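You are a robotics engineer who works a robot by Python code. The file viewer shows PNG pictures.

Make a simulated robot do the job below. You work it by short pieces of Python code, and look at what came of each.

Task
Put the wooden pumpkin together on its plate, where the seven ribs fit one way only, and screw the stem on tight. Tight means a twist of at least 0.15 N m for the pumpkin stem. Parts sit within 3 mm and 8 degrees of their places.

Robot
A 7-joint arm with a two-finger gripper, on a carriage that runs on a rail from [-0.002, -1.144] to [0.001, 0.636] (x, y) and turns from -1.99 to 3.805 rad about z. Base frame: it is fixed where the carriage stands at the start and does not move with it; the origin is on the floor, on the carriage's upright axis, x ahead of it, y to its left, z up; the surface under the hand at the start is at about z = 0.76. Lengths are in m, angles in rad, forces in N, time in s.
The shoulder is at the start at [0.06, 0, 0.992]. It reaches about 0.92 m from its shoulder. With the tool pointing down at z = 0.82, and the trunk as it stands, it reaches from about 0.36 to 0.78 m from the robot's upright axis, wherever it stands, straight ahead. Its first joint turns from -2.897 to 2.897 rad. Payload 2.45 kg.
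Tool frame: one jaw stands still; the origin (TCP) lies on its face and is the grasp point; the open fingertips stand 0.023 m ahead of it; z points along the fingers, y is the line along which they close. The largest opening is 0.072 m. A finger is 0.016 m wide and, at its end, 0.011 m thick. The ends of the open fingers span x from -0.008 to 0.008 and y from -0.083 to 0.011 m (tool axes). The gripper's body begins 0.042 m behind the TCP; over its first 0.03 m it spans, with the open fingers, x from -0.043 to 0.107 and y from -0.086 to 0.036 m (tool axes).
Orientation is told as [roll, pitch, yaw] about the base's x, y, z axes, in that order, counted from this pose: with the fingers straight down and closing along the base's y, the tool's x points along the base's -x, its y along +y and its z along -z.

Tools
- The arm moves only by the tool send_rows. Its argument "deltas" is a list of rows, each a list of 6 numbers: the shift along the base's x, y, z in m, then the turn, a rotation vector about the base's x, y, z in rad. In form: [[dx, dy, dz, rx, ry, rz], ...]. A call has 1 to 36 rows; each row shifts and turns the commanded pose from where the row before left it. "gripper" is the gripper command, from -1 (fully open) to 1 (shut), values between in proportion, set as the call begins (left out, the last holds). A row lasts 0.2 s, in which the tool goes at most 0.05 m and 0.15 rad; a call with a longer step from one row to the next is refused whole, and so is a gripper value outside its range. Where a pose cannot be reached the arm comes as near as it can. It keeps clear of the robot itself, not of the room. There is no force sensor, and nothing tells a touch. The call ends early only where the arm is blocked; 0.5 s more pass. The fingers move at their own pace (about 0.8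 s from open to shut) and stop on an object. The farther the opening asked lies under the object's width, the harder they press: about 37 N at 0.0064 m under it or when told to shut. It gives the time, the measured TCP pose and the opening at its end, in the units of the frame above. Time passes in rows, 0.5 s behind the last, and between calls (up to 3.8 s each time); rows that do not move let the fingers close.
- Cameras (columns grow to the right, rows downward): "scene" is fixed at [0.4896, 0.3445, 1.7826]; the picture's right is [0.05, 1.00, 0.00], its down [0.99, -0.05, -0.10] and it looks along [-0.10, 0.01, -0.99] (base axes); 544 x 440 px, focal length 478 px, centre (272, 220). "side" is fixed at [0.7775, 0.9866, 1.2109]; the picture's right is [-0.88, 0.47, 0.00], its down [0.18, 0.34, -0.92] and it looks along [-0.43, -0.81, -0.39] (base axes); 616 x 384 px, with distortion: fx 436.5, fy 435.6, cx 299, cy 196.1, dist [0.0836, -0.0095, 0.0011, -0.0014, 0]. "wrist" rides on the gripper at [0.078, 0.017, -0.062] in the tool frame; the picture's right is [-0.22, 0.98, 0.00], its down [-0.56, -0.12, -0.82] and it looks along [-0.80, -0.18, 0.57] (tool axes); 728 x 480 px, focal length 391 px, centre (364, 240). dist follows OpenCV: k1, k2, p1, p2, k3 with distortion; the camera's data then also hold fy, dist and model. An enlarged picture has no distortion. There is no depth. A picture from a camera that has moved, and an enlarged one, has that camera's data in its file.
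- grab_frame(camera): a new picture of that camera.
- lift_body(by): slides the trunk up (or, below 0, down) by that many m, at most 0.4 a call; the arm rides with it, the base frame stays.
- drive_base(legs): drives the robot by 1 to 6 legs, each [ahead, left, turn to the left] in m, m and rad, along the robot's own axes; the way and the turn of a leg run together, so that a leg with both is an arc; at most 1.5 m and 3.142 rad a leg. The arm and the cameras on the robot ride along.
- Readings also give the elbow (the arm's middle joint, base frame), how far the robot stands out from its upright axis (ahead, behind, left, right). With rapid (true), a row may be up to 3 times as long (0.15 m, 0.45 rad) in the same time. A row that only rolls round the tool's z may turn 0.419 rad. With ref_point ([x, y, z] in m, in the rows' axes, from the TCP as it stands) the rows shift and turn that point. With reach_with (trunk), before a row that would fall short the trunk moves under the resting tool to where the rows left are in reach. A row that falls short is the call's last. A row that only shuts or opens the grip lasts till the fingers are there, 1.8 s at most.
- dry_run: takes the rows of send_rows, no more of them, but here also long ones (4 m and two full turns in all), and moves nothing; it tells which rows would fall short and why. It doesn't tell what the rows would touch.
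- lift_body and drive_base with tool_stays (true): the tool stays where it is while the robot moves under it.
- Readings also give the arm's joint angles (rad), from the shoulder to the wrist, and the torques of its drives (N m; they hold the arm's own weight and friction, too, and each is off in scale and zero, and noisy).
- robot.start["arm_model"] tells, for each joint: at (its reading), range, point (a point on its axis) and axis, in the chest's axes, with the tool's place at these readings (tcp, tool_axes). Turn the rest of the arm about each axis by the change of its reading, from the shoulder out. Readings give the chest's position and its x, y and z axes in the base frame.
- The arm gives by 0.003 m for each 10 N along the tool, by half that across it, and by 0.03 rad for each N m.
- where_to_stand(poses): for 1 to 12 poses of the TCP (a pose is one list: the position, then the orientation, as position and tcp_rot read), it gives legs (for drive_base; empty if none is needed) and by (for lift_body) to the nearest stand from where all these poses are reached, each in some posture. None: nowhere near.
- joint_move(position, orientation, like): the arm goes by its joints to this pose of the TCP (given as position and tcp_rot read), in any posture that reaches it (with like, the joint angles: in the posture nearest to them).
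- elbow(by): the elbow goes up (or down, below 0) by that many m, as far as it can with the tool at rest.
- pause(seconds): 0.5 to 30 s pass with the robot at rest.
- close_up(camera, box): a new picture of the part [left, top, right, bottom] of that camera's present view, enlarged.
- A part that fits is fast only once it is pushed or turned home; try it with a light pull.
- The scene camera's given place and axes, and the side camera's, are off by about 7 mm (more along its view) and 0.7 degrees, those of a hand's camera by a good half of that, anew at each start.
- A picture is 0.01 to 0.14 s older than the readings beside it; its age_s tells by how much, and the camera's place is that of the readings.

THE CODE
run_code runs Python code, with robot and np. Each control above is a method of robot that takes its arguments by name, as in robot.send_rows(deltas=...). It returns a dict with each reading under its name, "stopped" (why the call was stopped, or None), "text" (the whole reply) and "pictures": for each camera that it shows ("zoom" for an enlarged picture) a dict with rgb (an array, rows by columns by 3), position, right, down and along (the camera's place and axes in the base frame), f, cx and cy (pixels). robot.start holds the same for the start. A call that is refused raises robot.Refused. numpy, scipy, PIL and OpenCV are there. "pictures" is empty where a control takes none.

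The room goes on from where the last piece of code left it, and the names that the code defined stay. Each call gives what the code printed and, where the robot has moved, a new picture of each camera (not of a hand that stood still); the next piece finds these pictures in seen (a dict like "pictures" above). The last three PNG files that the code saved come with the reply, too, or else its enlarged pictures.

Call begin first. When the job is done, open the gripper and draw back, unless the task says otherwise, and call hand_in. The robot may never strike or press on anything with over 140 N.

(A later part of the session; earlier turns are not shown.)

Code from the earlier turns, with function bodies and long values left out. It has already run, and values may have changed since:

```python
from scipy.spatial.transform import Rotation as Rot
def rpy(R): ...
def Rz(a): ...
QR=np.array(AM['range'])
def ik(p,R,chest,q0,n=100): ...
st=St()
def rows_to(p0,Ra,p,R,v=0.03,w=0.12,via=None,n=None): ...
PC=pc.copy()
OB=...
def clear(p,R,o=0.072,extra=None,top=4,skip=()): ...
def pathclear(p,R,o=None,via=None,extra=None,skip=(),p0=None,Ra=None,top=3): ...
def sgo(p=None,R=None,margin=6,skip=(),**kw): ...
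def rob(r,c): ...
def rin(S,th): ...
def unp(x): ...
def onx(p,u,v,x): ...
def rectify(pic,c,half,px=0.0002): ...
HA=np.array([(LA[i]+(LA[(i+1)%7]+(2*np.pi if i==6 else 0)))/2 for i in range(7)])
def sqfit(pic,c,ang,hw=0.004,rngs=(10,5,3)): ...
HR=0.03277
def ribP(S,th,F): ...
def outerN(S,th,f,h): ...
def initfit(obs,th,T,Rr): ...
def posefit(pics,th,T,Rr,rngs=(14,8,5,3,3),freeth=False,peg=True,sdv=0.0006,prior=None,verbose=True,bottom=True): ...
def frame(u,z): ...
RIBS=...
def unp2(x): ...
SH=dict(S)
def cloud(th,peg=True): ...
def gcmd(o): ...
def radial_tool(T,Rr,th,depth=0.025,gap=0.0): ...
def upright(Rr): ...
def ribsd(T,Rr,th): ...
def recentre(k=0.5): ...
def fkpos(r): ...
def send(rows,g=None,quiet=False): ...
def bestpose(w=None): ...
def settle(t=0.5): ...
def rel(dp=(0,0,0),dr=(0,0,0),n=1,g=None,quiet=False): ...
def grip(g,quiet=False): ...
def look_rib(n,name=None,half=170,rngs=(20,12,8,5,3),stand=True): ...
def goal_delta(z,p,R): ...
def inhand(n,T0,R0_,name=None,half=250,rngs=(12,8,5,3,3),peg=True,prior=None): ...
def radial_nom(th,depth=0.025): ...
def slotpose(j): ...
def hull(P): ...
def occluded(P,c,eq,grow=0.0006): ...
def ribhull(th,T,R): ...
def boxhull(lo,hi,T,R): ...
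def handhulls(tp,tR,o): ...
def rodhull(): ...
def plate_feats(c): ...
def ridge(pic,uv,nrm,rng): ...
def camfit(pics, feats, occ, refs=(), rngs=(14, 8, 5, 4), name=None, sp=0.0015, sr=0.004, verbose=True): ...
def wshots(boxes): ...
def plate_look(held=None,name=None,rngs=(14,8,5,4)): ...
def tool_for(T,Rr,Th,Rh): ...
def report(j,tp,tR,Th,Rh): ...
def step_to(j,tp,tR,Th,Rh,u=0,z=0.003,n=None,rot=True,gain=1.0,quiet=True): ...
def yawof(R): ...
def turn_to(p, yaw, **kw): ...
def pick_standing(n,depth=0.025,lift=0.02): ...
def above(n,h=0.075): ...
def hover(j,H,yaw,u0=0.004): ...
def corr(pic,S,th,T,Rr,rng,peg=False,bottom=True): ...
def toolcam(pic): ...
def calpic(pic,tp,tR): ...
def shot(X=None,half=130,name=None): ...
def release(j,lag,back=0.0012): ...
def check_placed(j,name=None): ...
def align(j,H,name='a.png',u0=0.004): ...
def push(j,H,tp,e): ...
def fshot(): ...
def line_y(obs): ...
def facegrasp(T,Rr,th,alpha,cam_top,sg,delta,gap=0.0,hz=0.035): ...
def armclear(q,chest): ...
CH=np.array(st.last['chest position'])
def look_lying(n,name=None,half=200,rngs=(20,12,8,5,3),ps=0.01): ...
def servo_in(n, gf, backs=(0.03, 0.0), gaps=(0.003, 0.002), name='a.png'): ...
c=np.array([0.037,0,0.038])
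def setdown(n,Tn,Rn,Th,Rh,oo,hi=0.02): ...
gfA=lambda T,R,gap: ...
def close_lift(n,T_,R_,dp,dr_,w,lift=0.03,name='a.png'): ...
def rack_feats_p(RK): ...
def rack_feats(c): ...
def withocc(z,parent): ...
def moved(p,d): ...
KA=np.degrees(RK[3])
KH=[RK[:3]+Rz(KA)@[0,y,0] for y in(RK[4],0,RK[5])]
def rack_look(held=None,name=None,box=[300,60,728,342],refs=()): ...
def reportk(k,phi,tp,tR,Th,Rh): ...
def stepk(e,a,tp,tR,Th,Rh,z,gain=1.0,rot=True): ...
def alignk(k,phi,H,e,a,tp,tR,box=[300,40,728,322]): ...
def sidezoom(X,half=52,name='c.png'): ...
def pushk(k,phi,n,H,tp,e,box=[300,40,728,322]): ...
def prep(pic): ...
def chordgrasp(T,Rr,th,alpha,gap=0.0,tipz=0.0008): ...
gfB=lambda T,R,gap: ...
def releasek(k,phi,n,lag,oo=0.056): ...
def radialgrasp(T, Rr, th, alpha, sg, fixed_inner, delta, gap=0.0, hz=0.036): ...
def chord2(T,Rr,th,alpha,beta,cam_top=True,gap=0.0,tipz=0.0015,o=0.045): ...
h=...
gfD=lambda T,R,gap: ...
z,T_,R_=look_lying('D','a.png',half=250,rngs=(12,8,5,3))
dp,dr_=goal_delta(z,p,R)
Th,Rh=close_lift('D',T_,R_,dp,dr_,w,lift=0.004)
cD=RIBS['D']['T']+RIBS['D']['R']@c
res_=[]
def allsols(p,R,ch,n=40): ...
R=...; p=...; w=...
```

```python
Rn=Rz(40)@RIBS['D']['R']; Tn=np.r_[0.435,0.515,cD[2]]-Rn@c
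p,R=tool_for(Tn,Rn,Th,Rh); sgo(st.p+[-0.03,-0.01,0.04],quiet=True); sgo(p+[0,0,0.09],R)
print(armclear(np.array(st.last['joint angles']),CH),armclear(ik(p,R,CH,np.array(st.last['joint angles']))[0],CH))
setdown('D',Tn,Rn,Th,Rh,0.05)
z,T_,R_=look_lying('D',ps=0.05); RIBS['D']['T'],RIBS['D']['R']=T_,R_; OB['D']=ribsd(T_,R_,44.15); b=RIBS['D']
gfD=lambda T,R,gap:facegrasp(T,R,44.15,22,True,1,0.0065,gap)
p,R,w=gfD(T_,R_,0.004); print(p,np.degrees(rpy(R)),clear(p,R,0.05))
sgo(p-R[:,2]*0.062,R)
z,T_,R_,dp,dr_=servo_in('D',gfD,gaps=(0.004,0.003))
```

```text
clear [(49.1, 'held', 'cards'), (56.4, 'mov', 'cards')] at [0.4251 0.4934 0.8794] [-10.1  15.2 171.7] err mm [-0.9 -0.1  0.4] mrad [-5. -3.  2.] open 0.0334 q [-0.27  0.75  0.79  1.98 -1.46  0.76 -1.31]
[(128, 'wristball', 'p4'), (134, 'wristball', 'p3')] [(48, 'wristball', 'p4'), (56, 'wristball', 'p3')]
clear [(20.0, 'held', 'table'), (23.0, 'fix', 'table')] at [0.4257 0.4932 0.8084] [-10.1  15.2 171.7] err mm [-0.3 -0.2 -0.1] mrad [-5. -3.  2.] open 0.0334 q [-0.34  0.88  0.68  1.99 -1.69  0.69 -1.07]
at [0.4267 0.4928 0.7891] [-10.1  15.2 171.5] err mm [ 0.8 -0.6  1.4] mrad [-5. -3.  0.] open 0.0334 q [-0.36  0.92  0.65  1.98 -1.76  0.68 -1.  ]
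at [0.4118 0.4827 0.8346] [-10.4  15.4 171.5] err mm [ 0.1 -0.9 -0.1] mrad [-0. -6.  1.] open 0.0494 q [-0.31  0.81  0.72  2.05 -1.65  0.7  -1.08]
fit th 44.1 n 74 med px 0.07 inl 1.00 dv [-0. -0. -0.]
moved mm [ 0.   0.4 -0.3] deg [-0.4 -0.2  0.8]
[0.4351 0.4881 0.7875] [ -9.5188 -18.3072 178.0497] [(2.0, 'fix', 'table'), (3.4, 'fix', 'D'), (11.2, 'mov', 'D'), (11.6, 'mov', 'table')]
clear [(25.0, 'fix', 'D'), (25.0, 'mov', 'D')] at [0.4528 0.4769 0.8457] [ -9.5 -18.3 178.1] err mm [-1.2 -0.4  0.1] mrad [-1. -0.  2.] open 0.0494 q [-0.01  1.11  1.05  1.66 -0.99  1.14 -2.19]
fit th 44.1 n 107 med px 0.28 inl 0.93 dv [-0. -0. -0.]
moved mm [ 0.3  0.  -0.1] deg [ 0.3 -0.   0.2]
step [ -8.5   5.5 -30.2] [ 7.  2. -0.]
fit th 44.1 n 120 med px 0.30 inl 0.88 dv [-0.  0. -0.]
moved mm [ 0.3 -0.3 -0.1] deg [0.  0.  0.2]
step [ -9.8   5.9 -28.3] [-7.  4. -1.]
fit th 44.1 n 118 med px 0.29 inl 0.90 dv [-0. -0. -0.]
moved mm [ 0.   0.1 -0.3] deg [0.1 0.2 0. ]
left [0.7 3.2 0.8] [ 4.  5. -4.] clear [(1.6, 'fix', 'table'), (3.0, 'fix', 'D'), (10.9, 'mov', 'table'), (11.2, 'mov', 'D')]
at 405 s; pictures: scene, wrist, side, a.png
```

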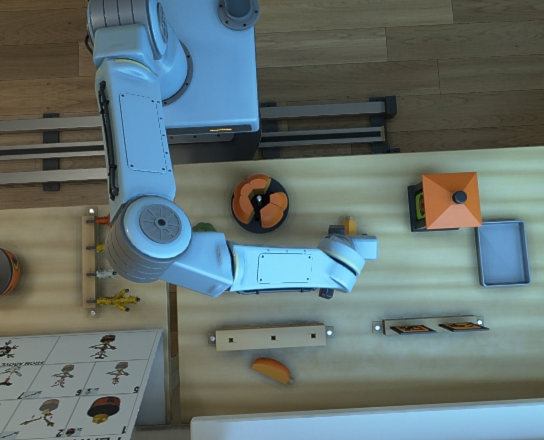

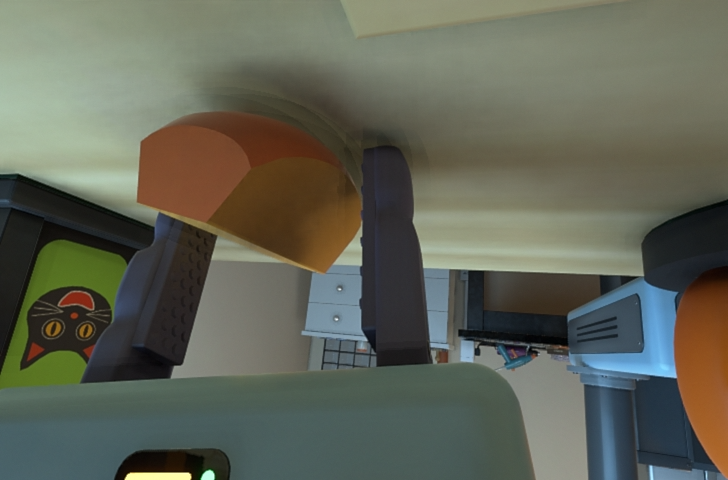

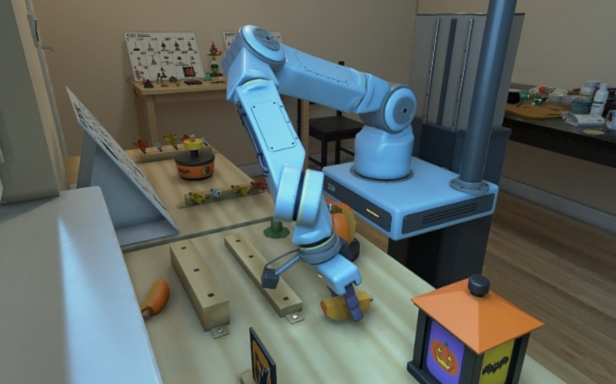

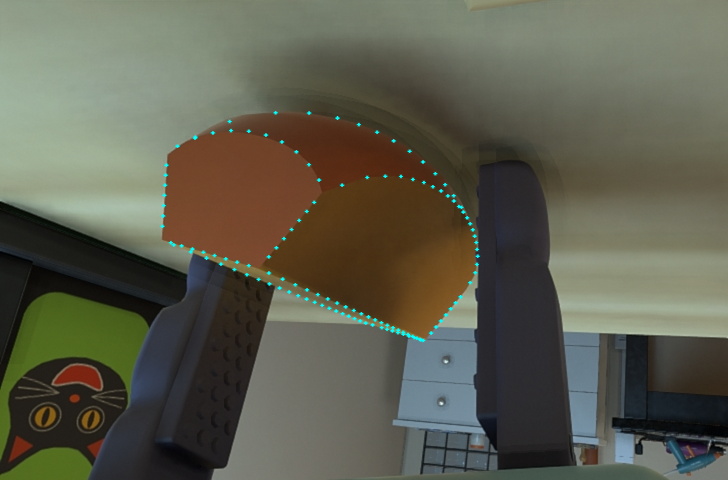

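```python
Th,Rh=close_lift('D',T_,R_,dp,dr_,w,lift=0.03)
sgo(st.p+[0.01,0,0.10])
def simpath(p,R,via=None):
    q=np.array(st.last['joint angles']); pp,RR=st.p.copy(),st.R.copy(); worst=[]; rows=rows_to(st.p,st.R,p,R,0.04,0.1,via)
    for w_ in rows:
        pp=pp+w_[:3];RR=Rot.from_rotvec(w_[3:]).as_matrix()@RR; q,e=ik(pp,RR,CH,q); worst+=armclear(q,CH)
    print(q.round(2),round(e,4),sorted(worst)[0],'|',robot.dry_run(deltas=rows[:36])['text']); return sorted(worst)[0][0],q
k=1; phi=-90; Rr=Rz(phi+KA); p,R=tool_for(KH[k]-Rr@[HR,0,0],Rr,Th,Rh); print(p,np.degrees(rpy(R)))
m,q=simpath(p+[0,0,0.085],R); print(pathclear(p+[0,0,0.085],R,extra=st.held),armclear(ik(p,R,CH,q)[0],CH),clear(p,R,0.05,top=3))
```

```text
at [0.4358 0.4919 0.7887] [ -9.5 -18.7 178.2] err mm [0.1 0.2 0.9] mrad [-3. -0.  6.] open 0.0337 q [-0.08  1.19  0.99  1.67 -1.02  1.02 -2.1 ]
at [0.4356 0.4913 0.8176] [ -9.3 -18.6 178.2] err mm [-0.1 -0.4 -0.2] mrad [-5. -2.  7.] open 0.0337 q [-0.05  1.15  1.03  1.68 -1.02  1.07 -2.11]
fit th 44.1 n 110 med px 0.21 inl 0.90 dv [ 0. -0.  0.]
shift in hand [-0.0302  1.177  -0.1955] [-0.025   0.047  -0.0431]
clear [(38.5, 'held', 'table'), (41.5, 'fix', 'table')] at [0.4457 0.4918 0.9183] [ -9.5 -18.6 178.2] err mm [-0.1  0.1  0.4] mrad [-3. -2.  6.] open 0.0337 q [-0.02  1.01  1.12  1.61 -0.94  1.28 -2.23]
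[0.6024 0.3458 0.8468] [  0.2991  67.7413 111.9604]
[-0.61  0.95  0.1   1.4  -1.75  1.88 -1.34] 0.0 (104, 'wristball', 'cards') | every row is in reach
[(67.7, 'held', 'rack1'), (69.8, 'held', 'C'), (72.6, 'body', 'sill')] [(50, 'wristball', 'cards'), (62, 'wristball', 'rack1')] [(16.7, 'side', 'rack1'), (24.5, 'fix', 'rack1'), (25.0, 'mov', 'C')]
at 410 s; pictures: scene, wrist, side, a.png
```

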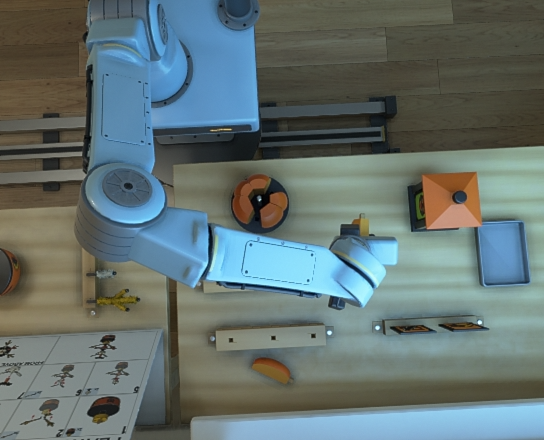

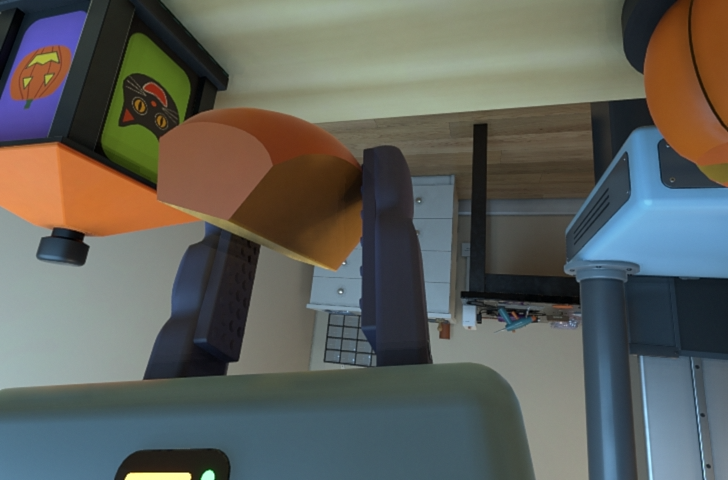

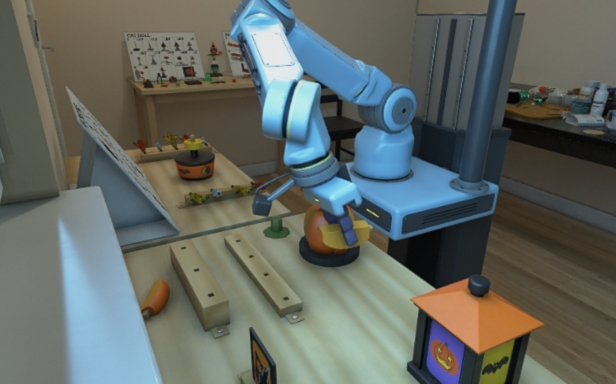

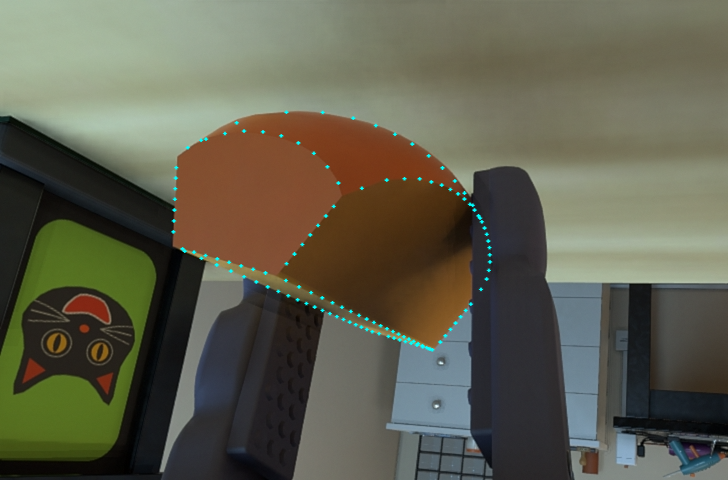

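```python
sgo(p+[0,0,0.085],R,v=0.025,w=0.08)
T2,R2=inhand('D',Th,Rh,'b.png'); print('creep',(T2+R2@c-Th-Rh@c)*1e3,np.degrees(Rot.from_matrix(R2@Rh.T).as_rotvec())); Th,Rh=T2,R2; HD_=(44.15,Th,Rh)
BX=[200,0,700,330]
tp,tR=rack_look(HD_,box=BX); e,a=reportk(k,phi,tp,tR,Th,Rh)
stepk(e,a,tp,tR,Th,Rh,0.025); tp,tR=rack_look(HD_,'a.png',box=BX); e,a=reportk(k,phi,tp,tR,Th,Rh); print(armclear(np.array(st.last['joint angles']),CH))
```

```text
clear [(67.7, 'held', 'rack1'), (69.8, 'held', 'C')] at [0.6019 0.3462 0.9335] [  1.   68.1 113. ] err mm [-0.5  0.4  1.6] mrad [-8.  2.  8.] open 0.0337 q [-0.61  0.95  0.1   1.39 -1.76  1.88 -1.35]
fit th 44.1 n 110 med px 0.24 inl 0.93 dv [-0. -0.  0.]
creep [ 0.0408  0.0563 -0.0113] [-0.1027  0.0507 -0.0019]
cam n [44  0  0] med 0.21 inl 1.00 dx [ 0.1  0.5  0.5  0.4 -0.4 -0.9] sd [0.3 0.5 0.6 1.8 1.9 1.4]
peg tip off hole (x,y,z) mm [-0.23  0.71 74.38] tilt mrad [-7.5  2.3  1.3]
cam n [73  0  0] med 0.28 inl 1.00 dx [ 0.4  1.2  0.7  0.9 -0.6 -1.8] sd [0.2 0.3 0.4 1.8 1.9 1.4]
peg tip off hole (x,y,z) mm [ 0.24 -0.61 24.47] tilt mrad [0.1 2.9 0.4]
[(70, 'wristball', 'cards'), (85, 'fore', 'cards')]
at 418 s; pictures: scene, wrist, side, b.png, a.png
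```

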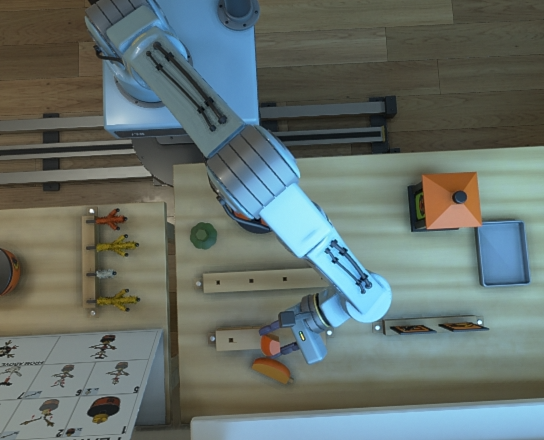

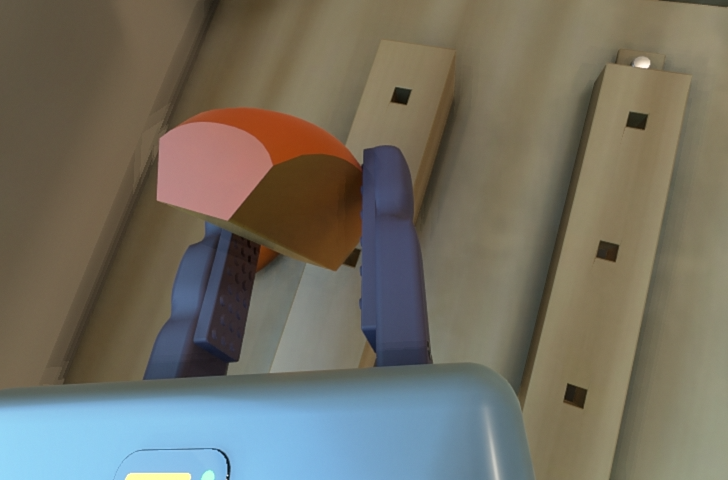

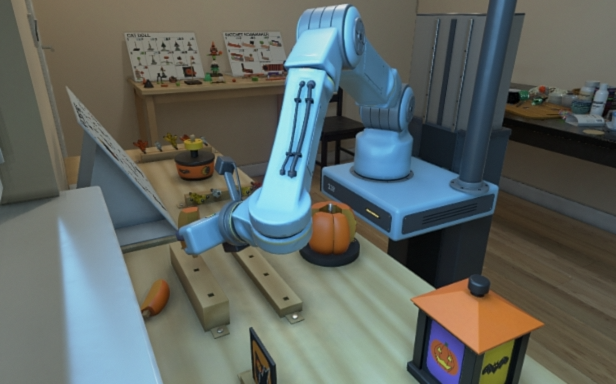

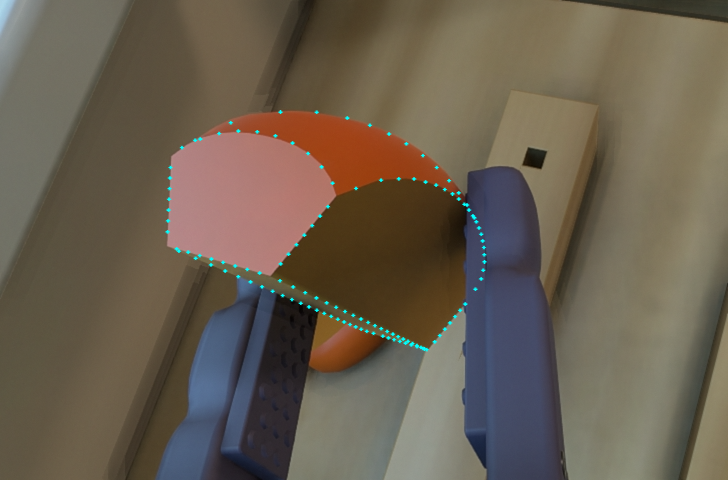

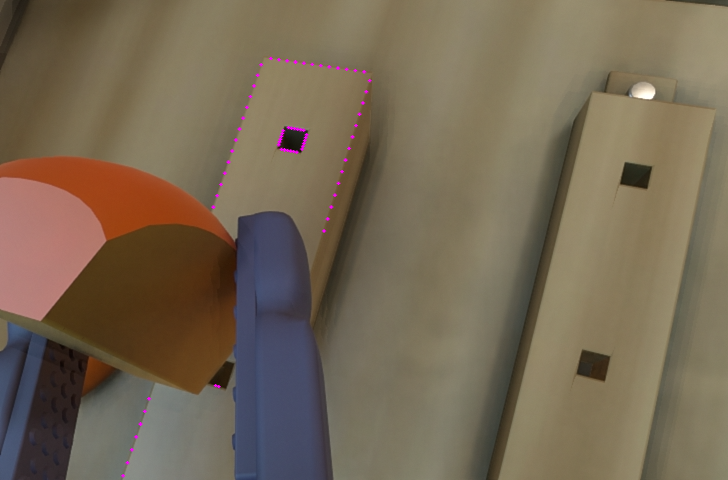

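```python
BX=[220,0,560,380]
tp,tR,e,a=alignk(k,phi,HD_,e,a,tp,tR,BX)
assert np.abs(e[:2]).max()<0.0008
lag,e,a=pushk(k,phi,'D',HD_,tp,e,BX)
```

```text
cam n [74  0  0] med 0.26 inl 1.00 dx [ 0.5  1.   0.8  0.7 -0.4 -1.7] sd [0.2 0.3 0.5 1.8 1.9 1.3]
peg tip off hole (x,y,z) mm [0.02 0.44 3.58] tilt mrad [ 0.6  2.8 -0.1]
cam n [74  0  0] med 0.23 inl 1.00 dx [ 0.5  1.   0.9  0.7 -0.5 -1.8] sd [0.2 0.3 0.5 1.8 1.9 1.3]
peg tip off hole (x,y,z) mm [0.06 0.39 3.54] tilt mrad [ 0.5  2.8 -0.2]
cam n [63  0  0] med 0.26 inl 1.00 dx [ 0.5  1.   0.7  1.  -0.6 -1.6] sd [0.2 0.3 0.5 1.8 2.  1.4]
lag mm 0.9 peg tip off hole (x,y,z) mm [ 0.11 -0.36 -3.94] tilt mrad [ 1.3  3.3 -0.6]
cam n [56  0  0] med 0.20 inl 0.91 dx [-0.   0.1  1.2  0.3 -0.6 -1.7] sd [0.2 0.3 0.5 1.9 2.  1.7]
lag mm 0.8 peg tip off hole (x,y,z) mm [-0.07 -0.41 -8.29] tilt mrad [0.7 3.5 1.4]
cam n [55  0  0] med 0.21 inl 1.00 dx [ 0.3  0.8  0.2  0.5 -0.3 -0.2] sd [0.2 0.3 0.4 1.9 2.  1.7]
lag mm -0.1 peg tip off hole (x,y,z) mm [ -0.01  -0.28 -11.78] tilt mrad [-0.5 -2.2 -0.4]
cam n [55  0  0] med 0.17 inl 0.95 dx [ 0.3  0.6  0.3  0.5 -0.4 -0.5] sd [0.2 0.3 0.4 1.9 2.  1.7]
lag mm -1.1 peg tip off hole (x,y,z) mm [ -0.13  -0.22 -11.71] tilt mrad [-0.1 -3.9  1.1]
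fit th 44.1 n 110 med px 0.22 inl 0.88 dv [ 0. -0.  0.]
slip [-0.02  0.01  0.  ] [-1. -1.  0.]
peg tip off hole (x,y,z) mm [ -0.15  -0.19 -11.72] tilt mrad [ 0.4 -3.6 -0.2]
at 425 s; pictures: scene, wrist, side, b.png, c.png
```

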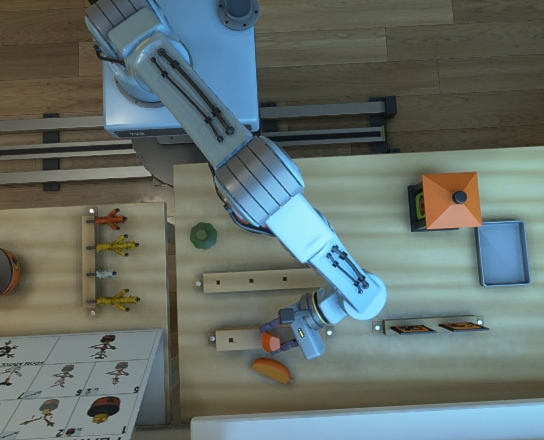

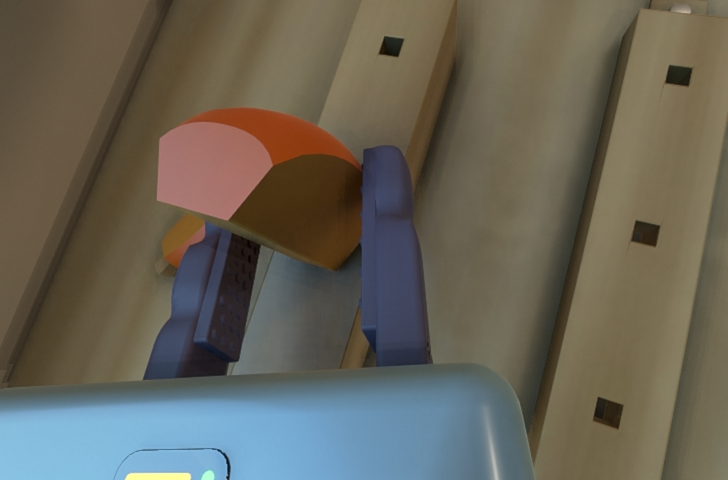

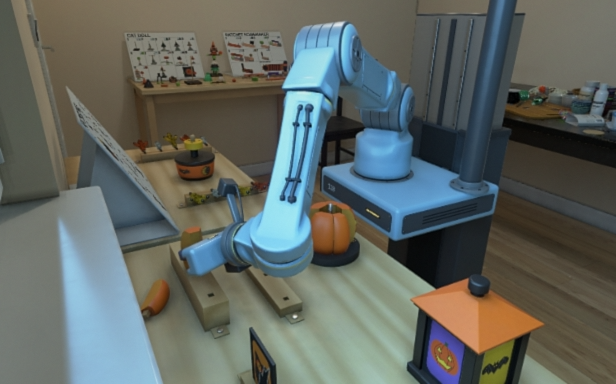

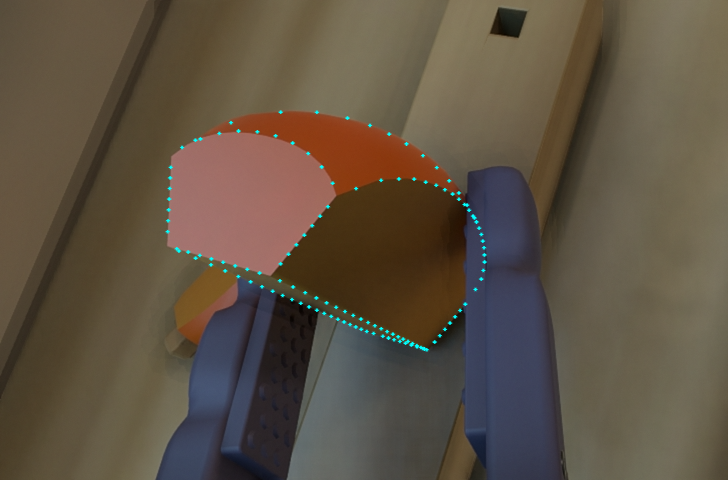

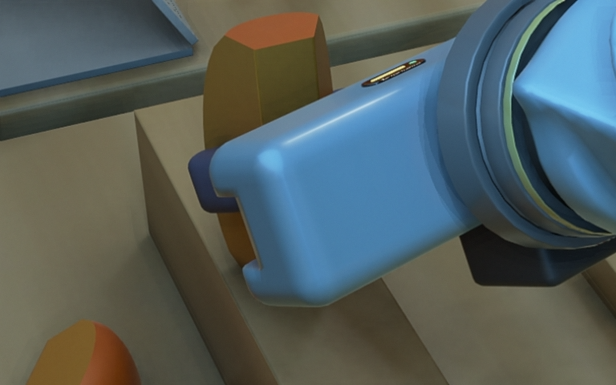

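```python
releasek(k,phi,'D',lag,0.054)
p,R=above('D'); pm=p+[-0.03,0.02,0.025]; m,q=simpath(pm,R); sgo(pm,R,w=0.1); sgo(p,R)
H_=pick_standing('D')
```

```text
clear [(4.8, 'fix', 'D'), (13.0, 'mov', 'D')] at [0.592  0.352  0.8907] [  1.2  67.4 113. ] err mm [-0.4 -0.5  0.3] mrad [-5. 10.  6.] open 0.0537 q [-0.61  1.01  0.14  1.41 -1.77  1.88 -1.26]
clear [(11.4, 'fix', 'D'), (12.8, 'mov', 'D')] at [0.5869 0.3647 0.9509] [  1.2  67.4 112.9] err mm [-0.3 -0.5 -0.4] mrad [-5. 10.  4.] open 0.0537 q [-0.65  0.92  0.09  1.39 -1.74  1.93 -1.39]
[-0.13  0.77  0.54  1.39 -0.78  1.28  0.39] 0.0 (98, 'wristball', 'wall') | every row is in reach
clear [(40.7, 'mov', 'D'), (41.2, 'fix', 'D')] at [0.5963 0.381  0.9583] [0.  0.1 0.1] err mm [ 0.2  1.5 -0.4] mrad [0. 2. 5.] open 0.0537 q [-0.13  0.78  0.56  1.38 -0.8   1.3   0.39]
clear [(25.0, 'mov', 'D'), (25.1, 'fix', 'D')] at [0.6254 0.3604 0.9338] [-0.1  0.2  0.2] err mm [-0.7  1.   0.2] mrad [-2.  4.  7.] open 0.0537 q [-0.11  0.85  0.54  1.32 -0.81  1.28  0.34]
fit th 44.1 n 107 med px 0.36 inl 0.92 dv [-0.  0.  0.]
[  0.5259  -1.7971 -15.8726] [ 1.5782 -2.7304 -6.3076]
fit th 44.1 n 113 med px 0.29 inl 0.92 dv [ 0. -0. -0.]
[ -0.0858   0.1475 -58.0486] [ 0.5222 -2.0502  4.3623]
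fit th 44.1 n 106 med px 0.36 inl 0.84 dv [ 0.  0. -0.]
[ 0.1437 -2.7181 -0.6845] [  1.4421  -3.6634 -10.0913]
at [0.6268 0.3558 0.8579] [-0.1  0.2  0.1] err mm [ 0.7 -0.1 -0.7] mrad [-1.  4.  7.] open 0.0336 q [-0.1   0.95  0.53  1.38 -0.83  1.12  0.44]
at [0.6272 0.3556 0.8965] [-0.1  0.3  0.1] err mm [ 1.1 -0.3 -0.2] mrad [-1.  6.  7.] open 0.0336 q [-0.1   0.9   0.54  1.35 -0.82  1.2   0.39]
fit th 44.1 n 102 med px 0.37 inl 0.85 dv [-0.  0.  0.]
in hand [ 0.203   1.0513 -0.5589] [-9.5932 -6.6558 11.1104]
at 443 s; pictures: scene, wrist, side, a.png
```

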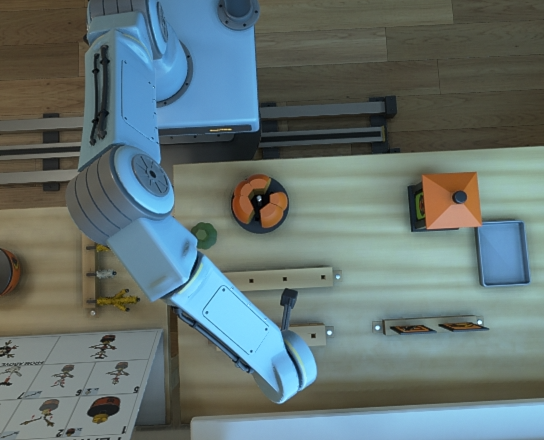

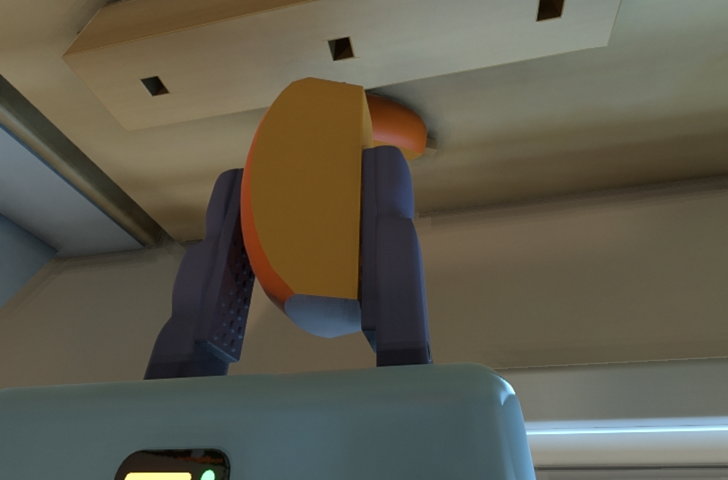

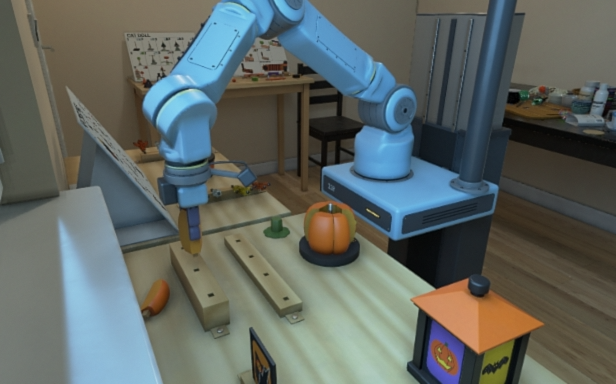

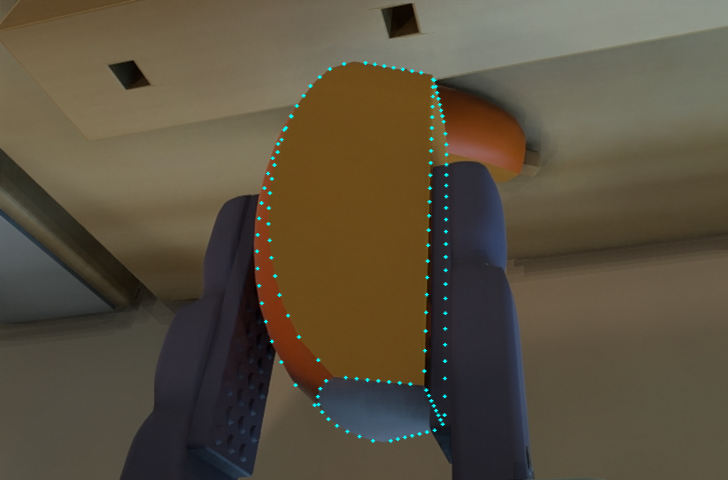

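```python
def refine_radial(n,H,name='b.png'):
    th=H[0]; Tn,Rn=radial_nom(th); fc=np.array([rin(SH,th),0,0.045])
    pr=lambda T,R:np.r_[(Rot.from_matrix(R@Rn.T).as_rotvec()[[0,2]]-[-0.0027,0.0015])/0.002,((T+R@fc)[1]-0.00075)/0.0002]
    Th,Rh=inhand(n,H[1],H[2],name,peg=False,rngs=(8,5,3,3),prior=pr); print('in hand',(Th-Tn)*1e3,Rot.from_matrix(Rh@Rn.T).as_rotvec()*1e3,'tip change',(Th+Rh@[HR,0,-0.012]-H[1]-H[2]@[HR,0,-0.012])*1e3)
    st.held=cloud(th)@Rh.T+Th; return th,Th,Rh
H_=refine_radial('D',H_)
j=5; hover(j,H_,np.degrees(HA[j])+90-360,u0=0.005); H_=refine_radial('D',H_)
tp,tR,e=align(j,H_,u0=0.005)
```

```text
fit th 44.1 n 102 med px 0.45 inl 0.87 dv [-0.  0.  0.]
in hand [ 0.5741  0.9942 -0.5457] [-5.1485 -8.1708  1.5949] tip change [ 0.0421 -0.1131 -0.1331]
clear [(10.3, 'held', 'p4'), (10.3, 'held', 'p6')] at [0.3334 0.3523 0.9309] [  -0.2    0.7 -141.2] err mm [ 0.1 -0.   0.3] mrad [ 1. -5.  9.] open 0.0336 q [-0.64  0.29  0.06  2.3  -0.18  0.62  3.03]
fit th 44.1 n 102 med px 0.41 inl 0.84 dv [ 0. -0. -0.]
in hand [ 0.562   0.9065 -0.4146] [-4.5574 -5.9212  1.4598] tip change [ 0.0107 -0.0949  0.1119]
cam n [  9   0 114] med 0.25 inl 1.00 dx [ 0.7  0.1  0.1  1.6 -0.8 -1.3] sd [0.3 0.4 0.4 2.9 2.6 3. ]
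peg tip off hole (u,t,z) mm [ 4.72 -0.99 88.37] tilt mrad [-7.8 -0.4  7.8]
cam n [  4   0 127] med 0.25 inl 1.00 dx [ 0.7  0.  -0.1  0.6  1.2  0.1] sd [0.2 0.3 0.3 2.7 2.9 3. ]
peg tip off hole (u,t,z) mm [ 4.43 -0.18 69.93] tilt mrad [ 3.   0.8 -1. ]
cam n [  3   0 106] med 0.29 inl 1.00 dx [ 0.2 -0.1  0.8 -0.7  3.4  2.1] sd [0.2 0.2 0.2 2.  3.2 3.1]
peg tip off hole (u,t,z) mm [ 4.28  0.66 19.99] tilt mrad [ 3.8 -0.4  1.9]
cam n [  3   0 109] med 0.30 inl 1.00 dx [ 0.4  0.   0.9 -0.3  4.1  3.7] sd [0.1 0.1 0.1 1.9 2.8 3.1]
peg tip off hole (u,t,z) mm [-0.33  0.18  3.38] tilt mrad [ 4.4 -1.2  2.7]
at 455 s; pictures: scene, wrist, side, b.png, a.png
```

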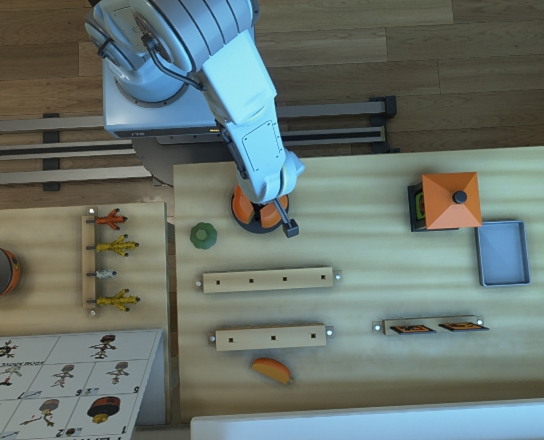

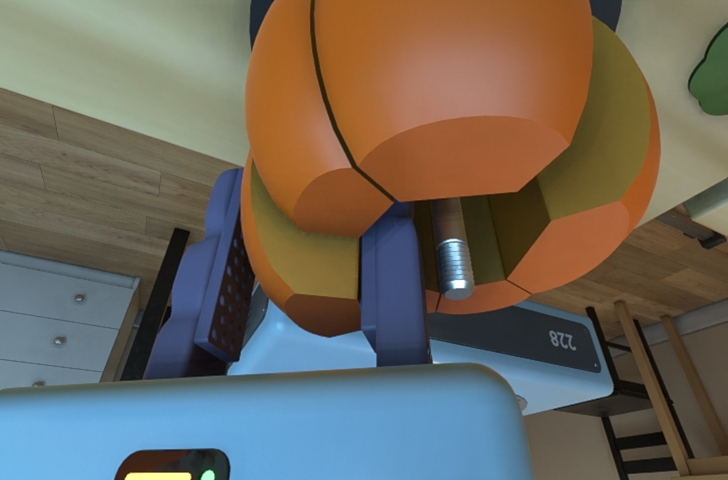

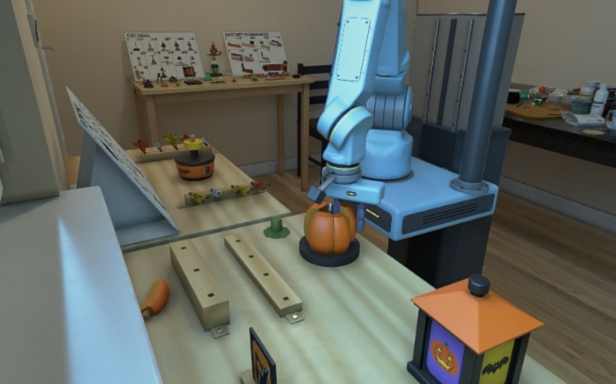

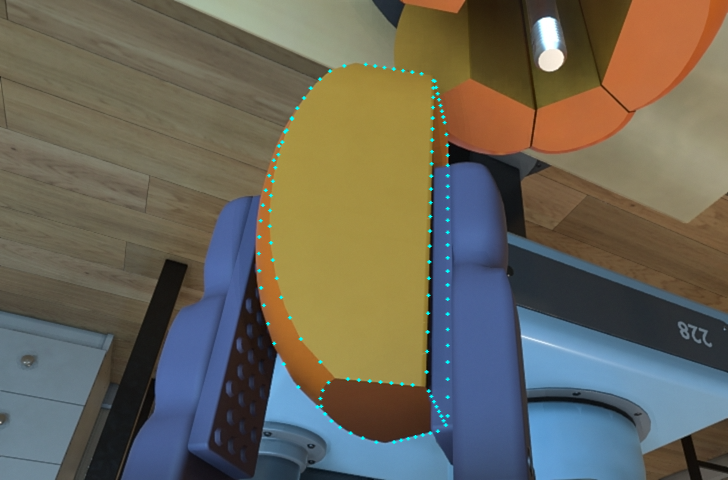

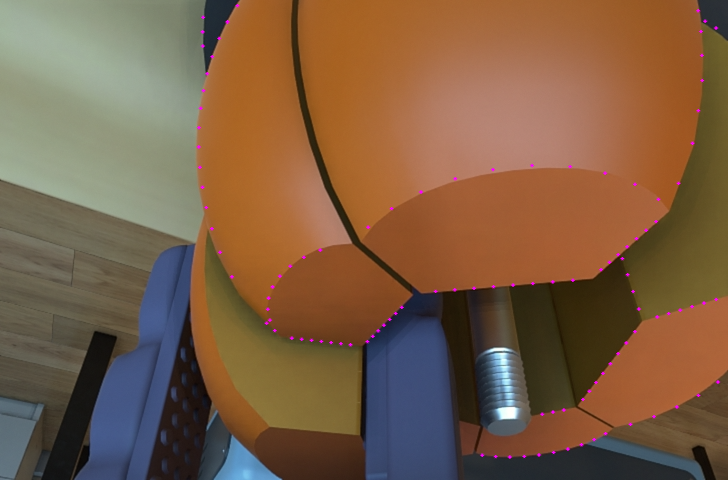

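```python
print(st.last['joint angles'])
lag,e,slip=push(j,H_,tp,e); sidezoom(PC+[0,0,0.045],60,'c.png')
if e[2]<-0.0113 and abs(slip[2])<0.0012:
    release(j,lag); sgo(st.p+st.R[:,1]*0.02+st.R[:,0]*0.01+[0,0,0.005]); check_placed(j,'a.png')
```

```text
[-0.778, 0.51, -0.117, 2.358, 0.141, 0.323, 2.855]
cam n [ 3  0 96] med 0.34 inl 1.00 dx [-0.1 -0.8  0.7 -0.3  4.1  2.6] sd [0.1 0.1 0.1 2.  2.9 3.3]
lag mm 0.4 peg tip off hole (u,t,z) mm [ 0.17  0.78 -3.42] tilt mrad [ 5.  -2.2  2.1]
cam n [ 3  0 90] med 0.24 inl 1.00 dx [ 0.1 -0.6  0.6  0.2  4.1  2. ] sd [0.2 0.1 0.1 2.  3.  3.4]
lag mm 0.2 peg tip off hole (u,t,z) mm [-0.15  0.6  -8.15] tilt mrad [ 5.  -2.1  1. ]
cam n [ 3  0 80] med 0.32 inl 1.00 dx [ 1.1 -0.7  1.   0.3  3.5  1.8] sd [0.2 0.1 0.1 2.1 3.2 3.5]
lag mm -0.6 peg tip off hole (u,t,z) mm [  0.03   0.44 -11.88] tilt mrad [ 3.1 -2.4  2. ]
cam n [ 3  0 80] med 0.31 inl 1.00 dx [ 1.2 -0.5  1.   1.   3.6  1.8] sd [0.2 0.1 0.1 2.2 3.2 3.5]
lag mm -3.0 peg tip off hole (u,t,z) mm [  0.1    0.48 -11.94] tilt mrad [ 3.3 -5.7  1.8]
fit th 44.2 n 30 med px 0.26 inl 0.87 dv [ 0. -0.  0.]
slip at top [ 0.08 -0.13  0.02] [4. 8. 3.]
cam n [ 3  0 87] med 0.40 inl 1.00 dx [0.8 0.  0.4 0.9 3.8 2.2] sd [0.2 0.1 0.1 2.2 3.  3.4]
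tool in slot frame [21.4468  0.4972 52.4641] rin 21.471581391125316
at [0.3364 0.3478 0.8997] [  -0.2    0.3 -141.8] err mm [-0.5  0.4  0.1] mrad [ 3. -5.  7.] open 0.0497 q [-0.98  0.39 -0.36  2.33  0.18  0.54  2.7 ]
clear [(10.2, 'fix', 'rod'), (22.2, 'fix', 'p0')] at [0.3576 0.3392 0.9046] [  -0.4    0.2 -141.7] err mm [0.5 1.4 0.1] mrad [ 3. -1.  9.] open 0.0497 q [-0.93  0.39 -0.37  2.29  0.16  0.58  2.65]
cam n [  1   0 155] med 0.27 inl 1.00 dx [ 0.3 -0.3 -0.1 -1.   1.7  1.6] sd [0.2 0.2 0.2 2.9 3.1 3.3]
fit th 44.1 n 56 med px 0.19 inl 0.96 dv [-0. -0. -0.]
top off [-0.68 -1.09  0.96] tilt deg [-0.67  0.29 -0.36]
at 465 s; pictures: scene, wrist, side, b.png, c.png, a.png
```

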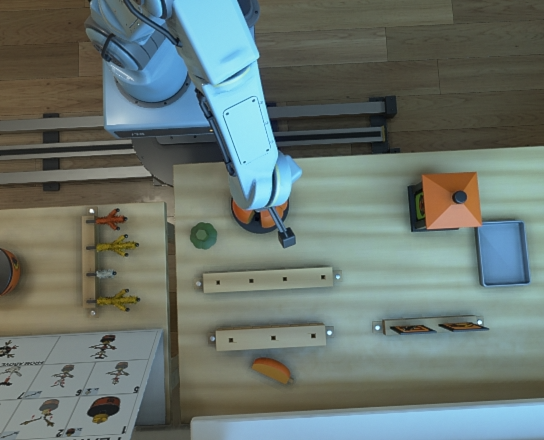

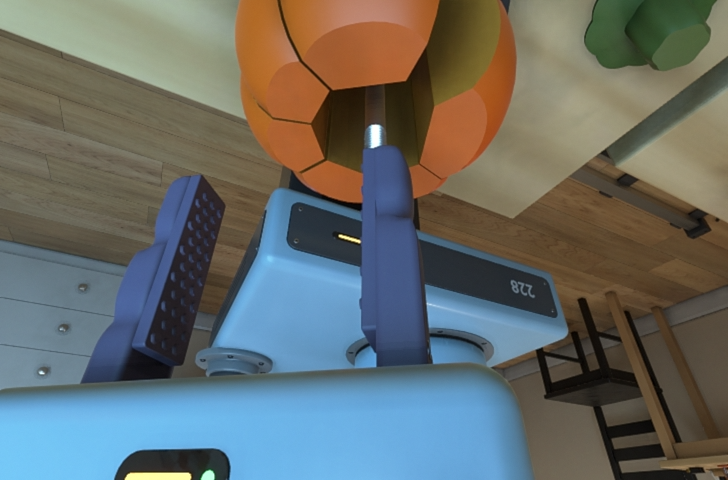

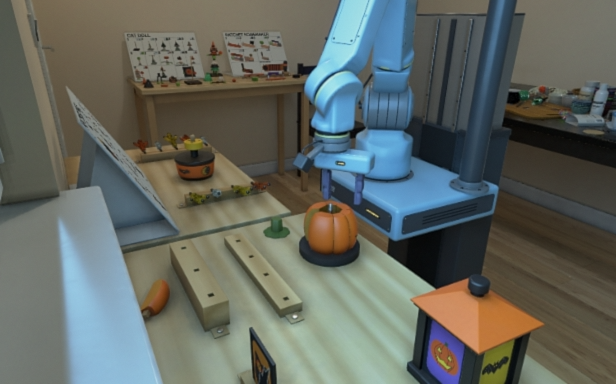

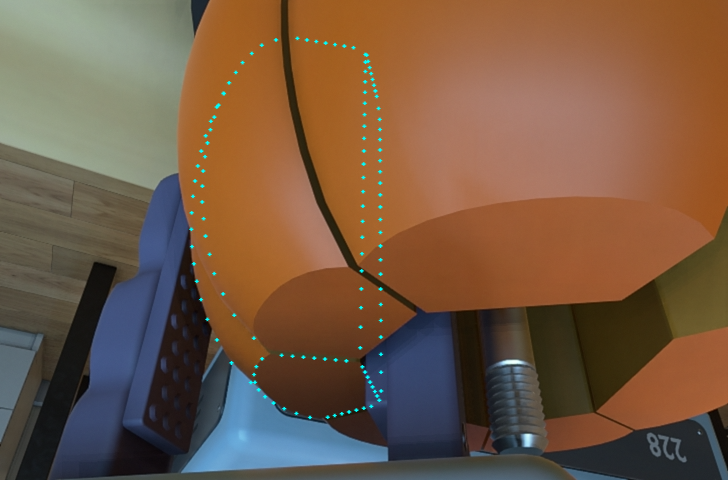

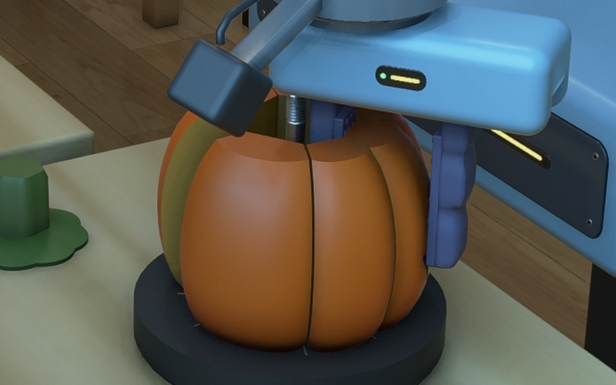

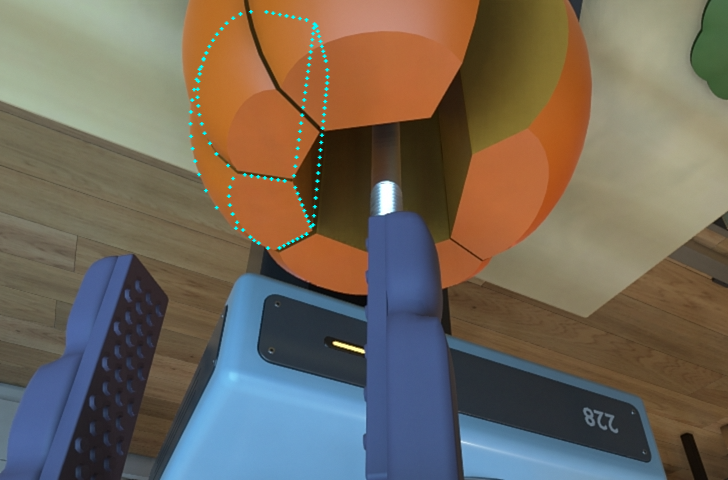

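```python
b=RIBS['C']; b['T']=b['T']+[0,0,-0.0006]; OB['C']=ribsd(b['T'],b['R'],34.06)
gfC=lambda T,R,gap:chord2(T,R,34.06,7,2.5,True,gap,0.0012,0.04)[:3]
p,R,w=gfC(b['T'],b['R'],0.003); print(p,np.degrees(rpy(R)),chord2(b['T'],b['R'],34.06,7,2.5,True,0,0.0012,0.04)[2:])
W1=np.array([0.635,0.505,0.93]);W2=np.array([0.640,0.505,0.80]);W3=np.array([p[0]-0.003,0.49,0.797]);W4=p+[-0.001,0,0.008]
for A_,B_ in((W1,W2),(W2,W3),(W3,W4),(W4,p+[0,0,0.004])): print(pathclear(B_,R,0.072,p0=A_,Ra=R,top=4))
p0_,_,_=gfC(b['T'],b['R'],0.0); held=(cloud(34.06)@b['R'].T+b['T']-p0_)@R
for A_,B_ in((p0_+[0,0,0.006],W3),(W3,W2),(W2,W1)): print('out',pathclear(B_,R,0.034,extra=held,p0=A_,Ra=R,top=4,skip=('C',)))
for P_ in(W2,W3,p): q,e=ik(P_,R,CH,np.array([-0.4,1.0,0.4,1.2,-0.7,1.0,-0.6])); print(q.round(2),round(e,4),armclear(q,CH))
```

```text
[0.6735 0.3512 0.786 ] [-2.5188 -6.9933 62.7093] (np.float64(0.03525838206668647), array([ 0.1, -0. , 16. ]), array([ -0.1, -35.3,  15.1]))
[(16.0, 'fix', 'table'), (17.6, 'body', 'sill'), (19.7, 'mov', 'table'), (21.5, 'mov', 'sill')]
[(11.2, 'body', 'sill'), (13.0, 'fix', 'table'), (16.4, 'wr', 'sill'), (16.7, 'mov', 'table')]
[(3.6, 'fix', 'C'), (6.2, 'fix', 'rack1'), (8.9, 'mov', 'C'), (10.1, 'fix', 'table')]
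[(2.9, 'fix', 'C'), (6.1, 'fix', 'table'), (7.8, 'fix', 'rack1'), (9.7, 'mov', 'table')]
out [(7.2, 'fix', 'rack1'), (7.2, 'held', 'table'), (8.4, 'fix', 'table'), (10.4, 'mov', 'table')]
out [(5.1, 'held', 'rack1'), (11.2, 'body', 'sill'), (12.6, 'held', 'table'), (13.8, 'fix', 'table')]
out [(4.6, 'held', 'rack1'), (17.6, 'body', 'sill'), (24.1, 'held', 'table'), (25.3, 'fix', 'table')]
[-0.41  1.15  0.37  1.06 -0.69  1.02 -0.56] 0.0 [(51, 'wristball', 'sill'), (66, 'fore', 'sill')]
[-0.39  1.21  0.37  0.93 -0.69  1.1  -0.66] 0.0 [(22, 'wristball', 'sill'), (37, 'fore', 'sill')]
[-0.13  1.08  0.4   1.28 -0.67  0.85 -0.69] 0.0 [(15, 'wristball', 'sill'), (30, 'fore', 'sill')]
at 465 s; pictures: none, as the robot has not moved
```

```python
W1=np.array([0.643,0.518,0.93]);W2=np.array([0.645,0.518,0.80]);W3=np.array([p[0]-0.002,0.505,0.797]);W4=p+[-0.001,0,0.008]
sgo(st.p+[0,0,0.04],quiet=True); turn_to([0.47,0.42,0.945],-30,g=-1,quiet=True); turn_to([0.58,0.49,0.94],62,quiet=True)
sgo(W1,R); sgo(W2,R,v=0.025); sgo(W3,R,v=0.015); sgo([W4[0],0.41,0.796],R,v=0.02,margin=4)
print(armclear(np.array(st.last['joint angles']),CH))
z,T_,R_=look_lying('C','a.png',half=240)
```

```text
clear [(14.5, 'mov', 'sill'), (48.1, 'body', 'sill')] at [0.6423 0.5161 0.9292] [-2.5 -7.  63.1] err mm [-0.7 -1.9 -0.8] mrad [-0. -0.  7.] open 0.0717 q [-0.44  1.02  0.39  0.91 -0.72  1.34 -0.72]
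clear [(11.5, 'body', 'sill'), (14.4, 'mov', 'sill')] at [0.6456 0.5189 0.8007] [-2.5 -7.  63.1] err mm [0.6 0.9 0.7] mrad [-0. -0.  7.] open 0.0717 q [-0.43  1.19  0.4   0.96 -0.73  1.09 -0.58]
clear [(10.8, 'body', 'sill'), (13.0, 'fix', 'table')] at [0.672  0.5055 0.7976] [-2.5 -7.  63.1] err mm [0.5 0.5 0.6] mrad [-0. -0.  7.] open 0.0717 q [-0.41  1.24  0.4   0.84 -0.74  1.16 -0.68]
clear [(7.3, 'fix', 'rack1'), (8.9, 'mov', 'C')] at [0.6739 0.4106 0.7973] [-2.6 -7.  63.1] err mm [1.4 0.6 1.3] mrad [-1. -1.  7.] open 0.0717 q [-0.23  1.12  0.41  1.15 -0.7   0.96 -0.66]
[(20, 'wristball', 'sill'), (35, 'fore', 'sill')]
fit th 34.1 n 50 med px 0.20 inl 0.90 dv [0. 0. 0.]
moved mm [-1.8 -1.1  1. ] deg [0.2 0.4 0.1]
at 480 s; pictures: scene, wrist, side, a.png
```

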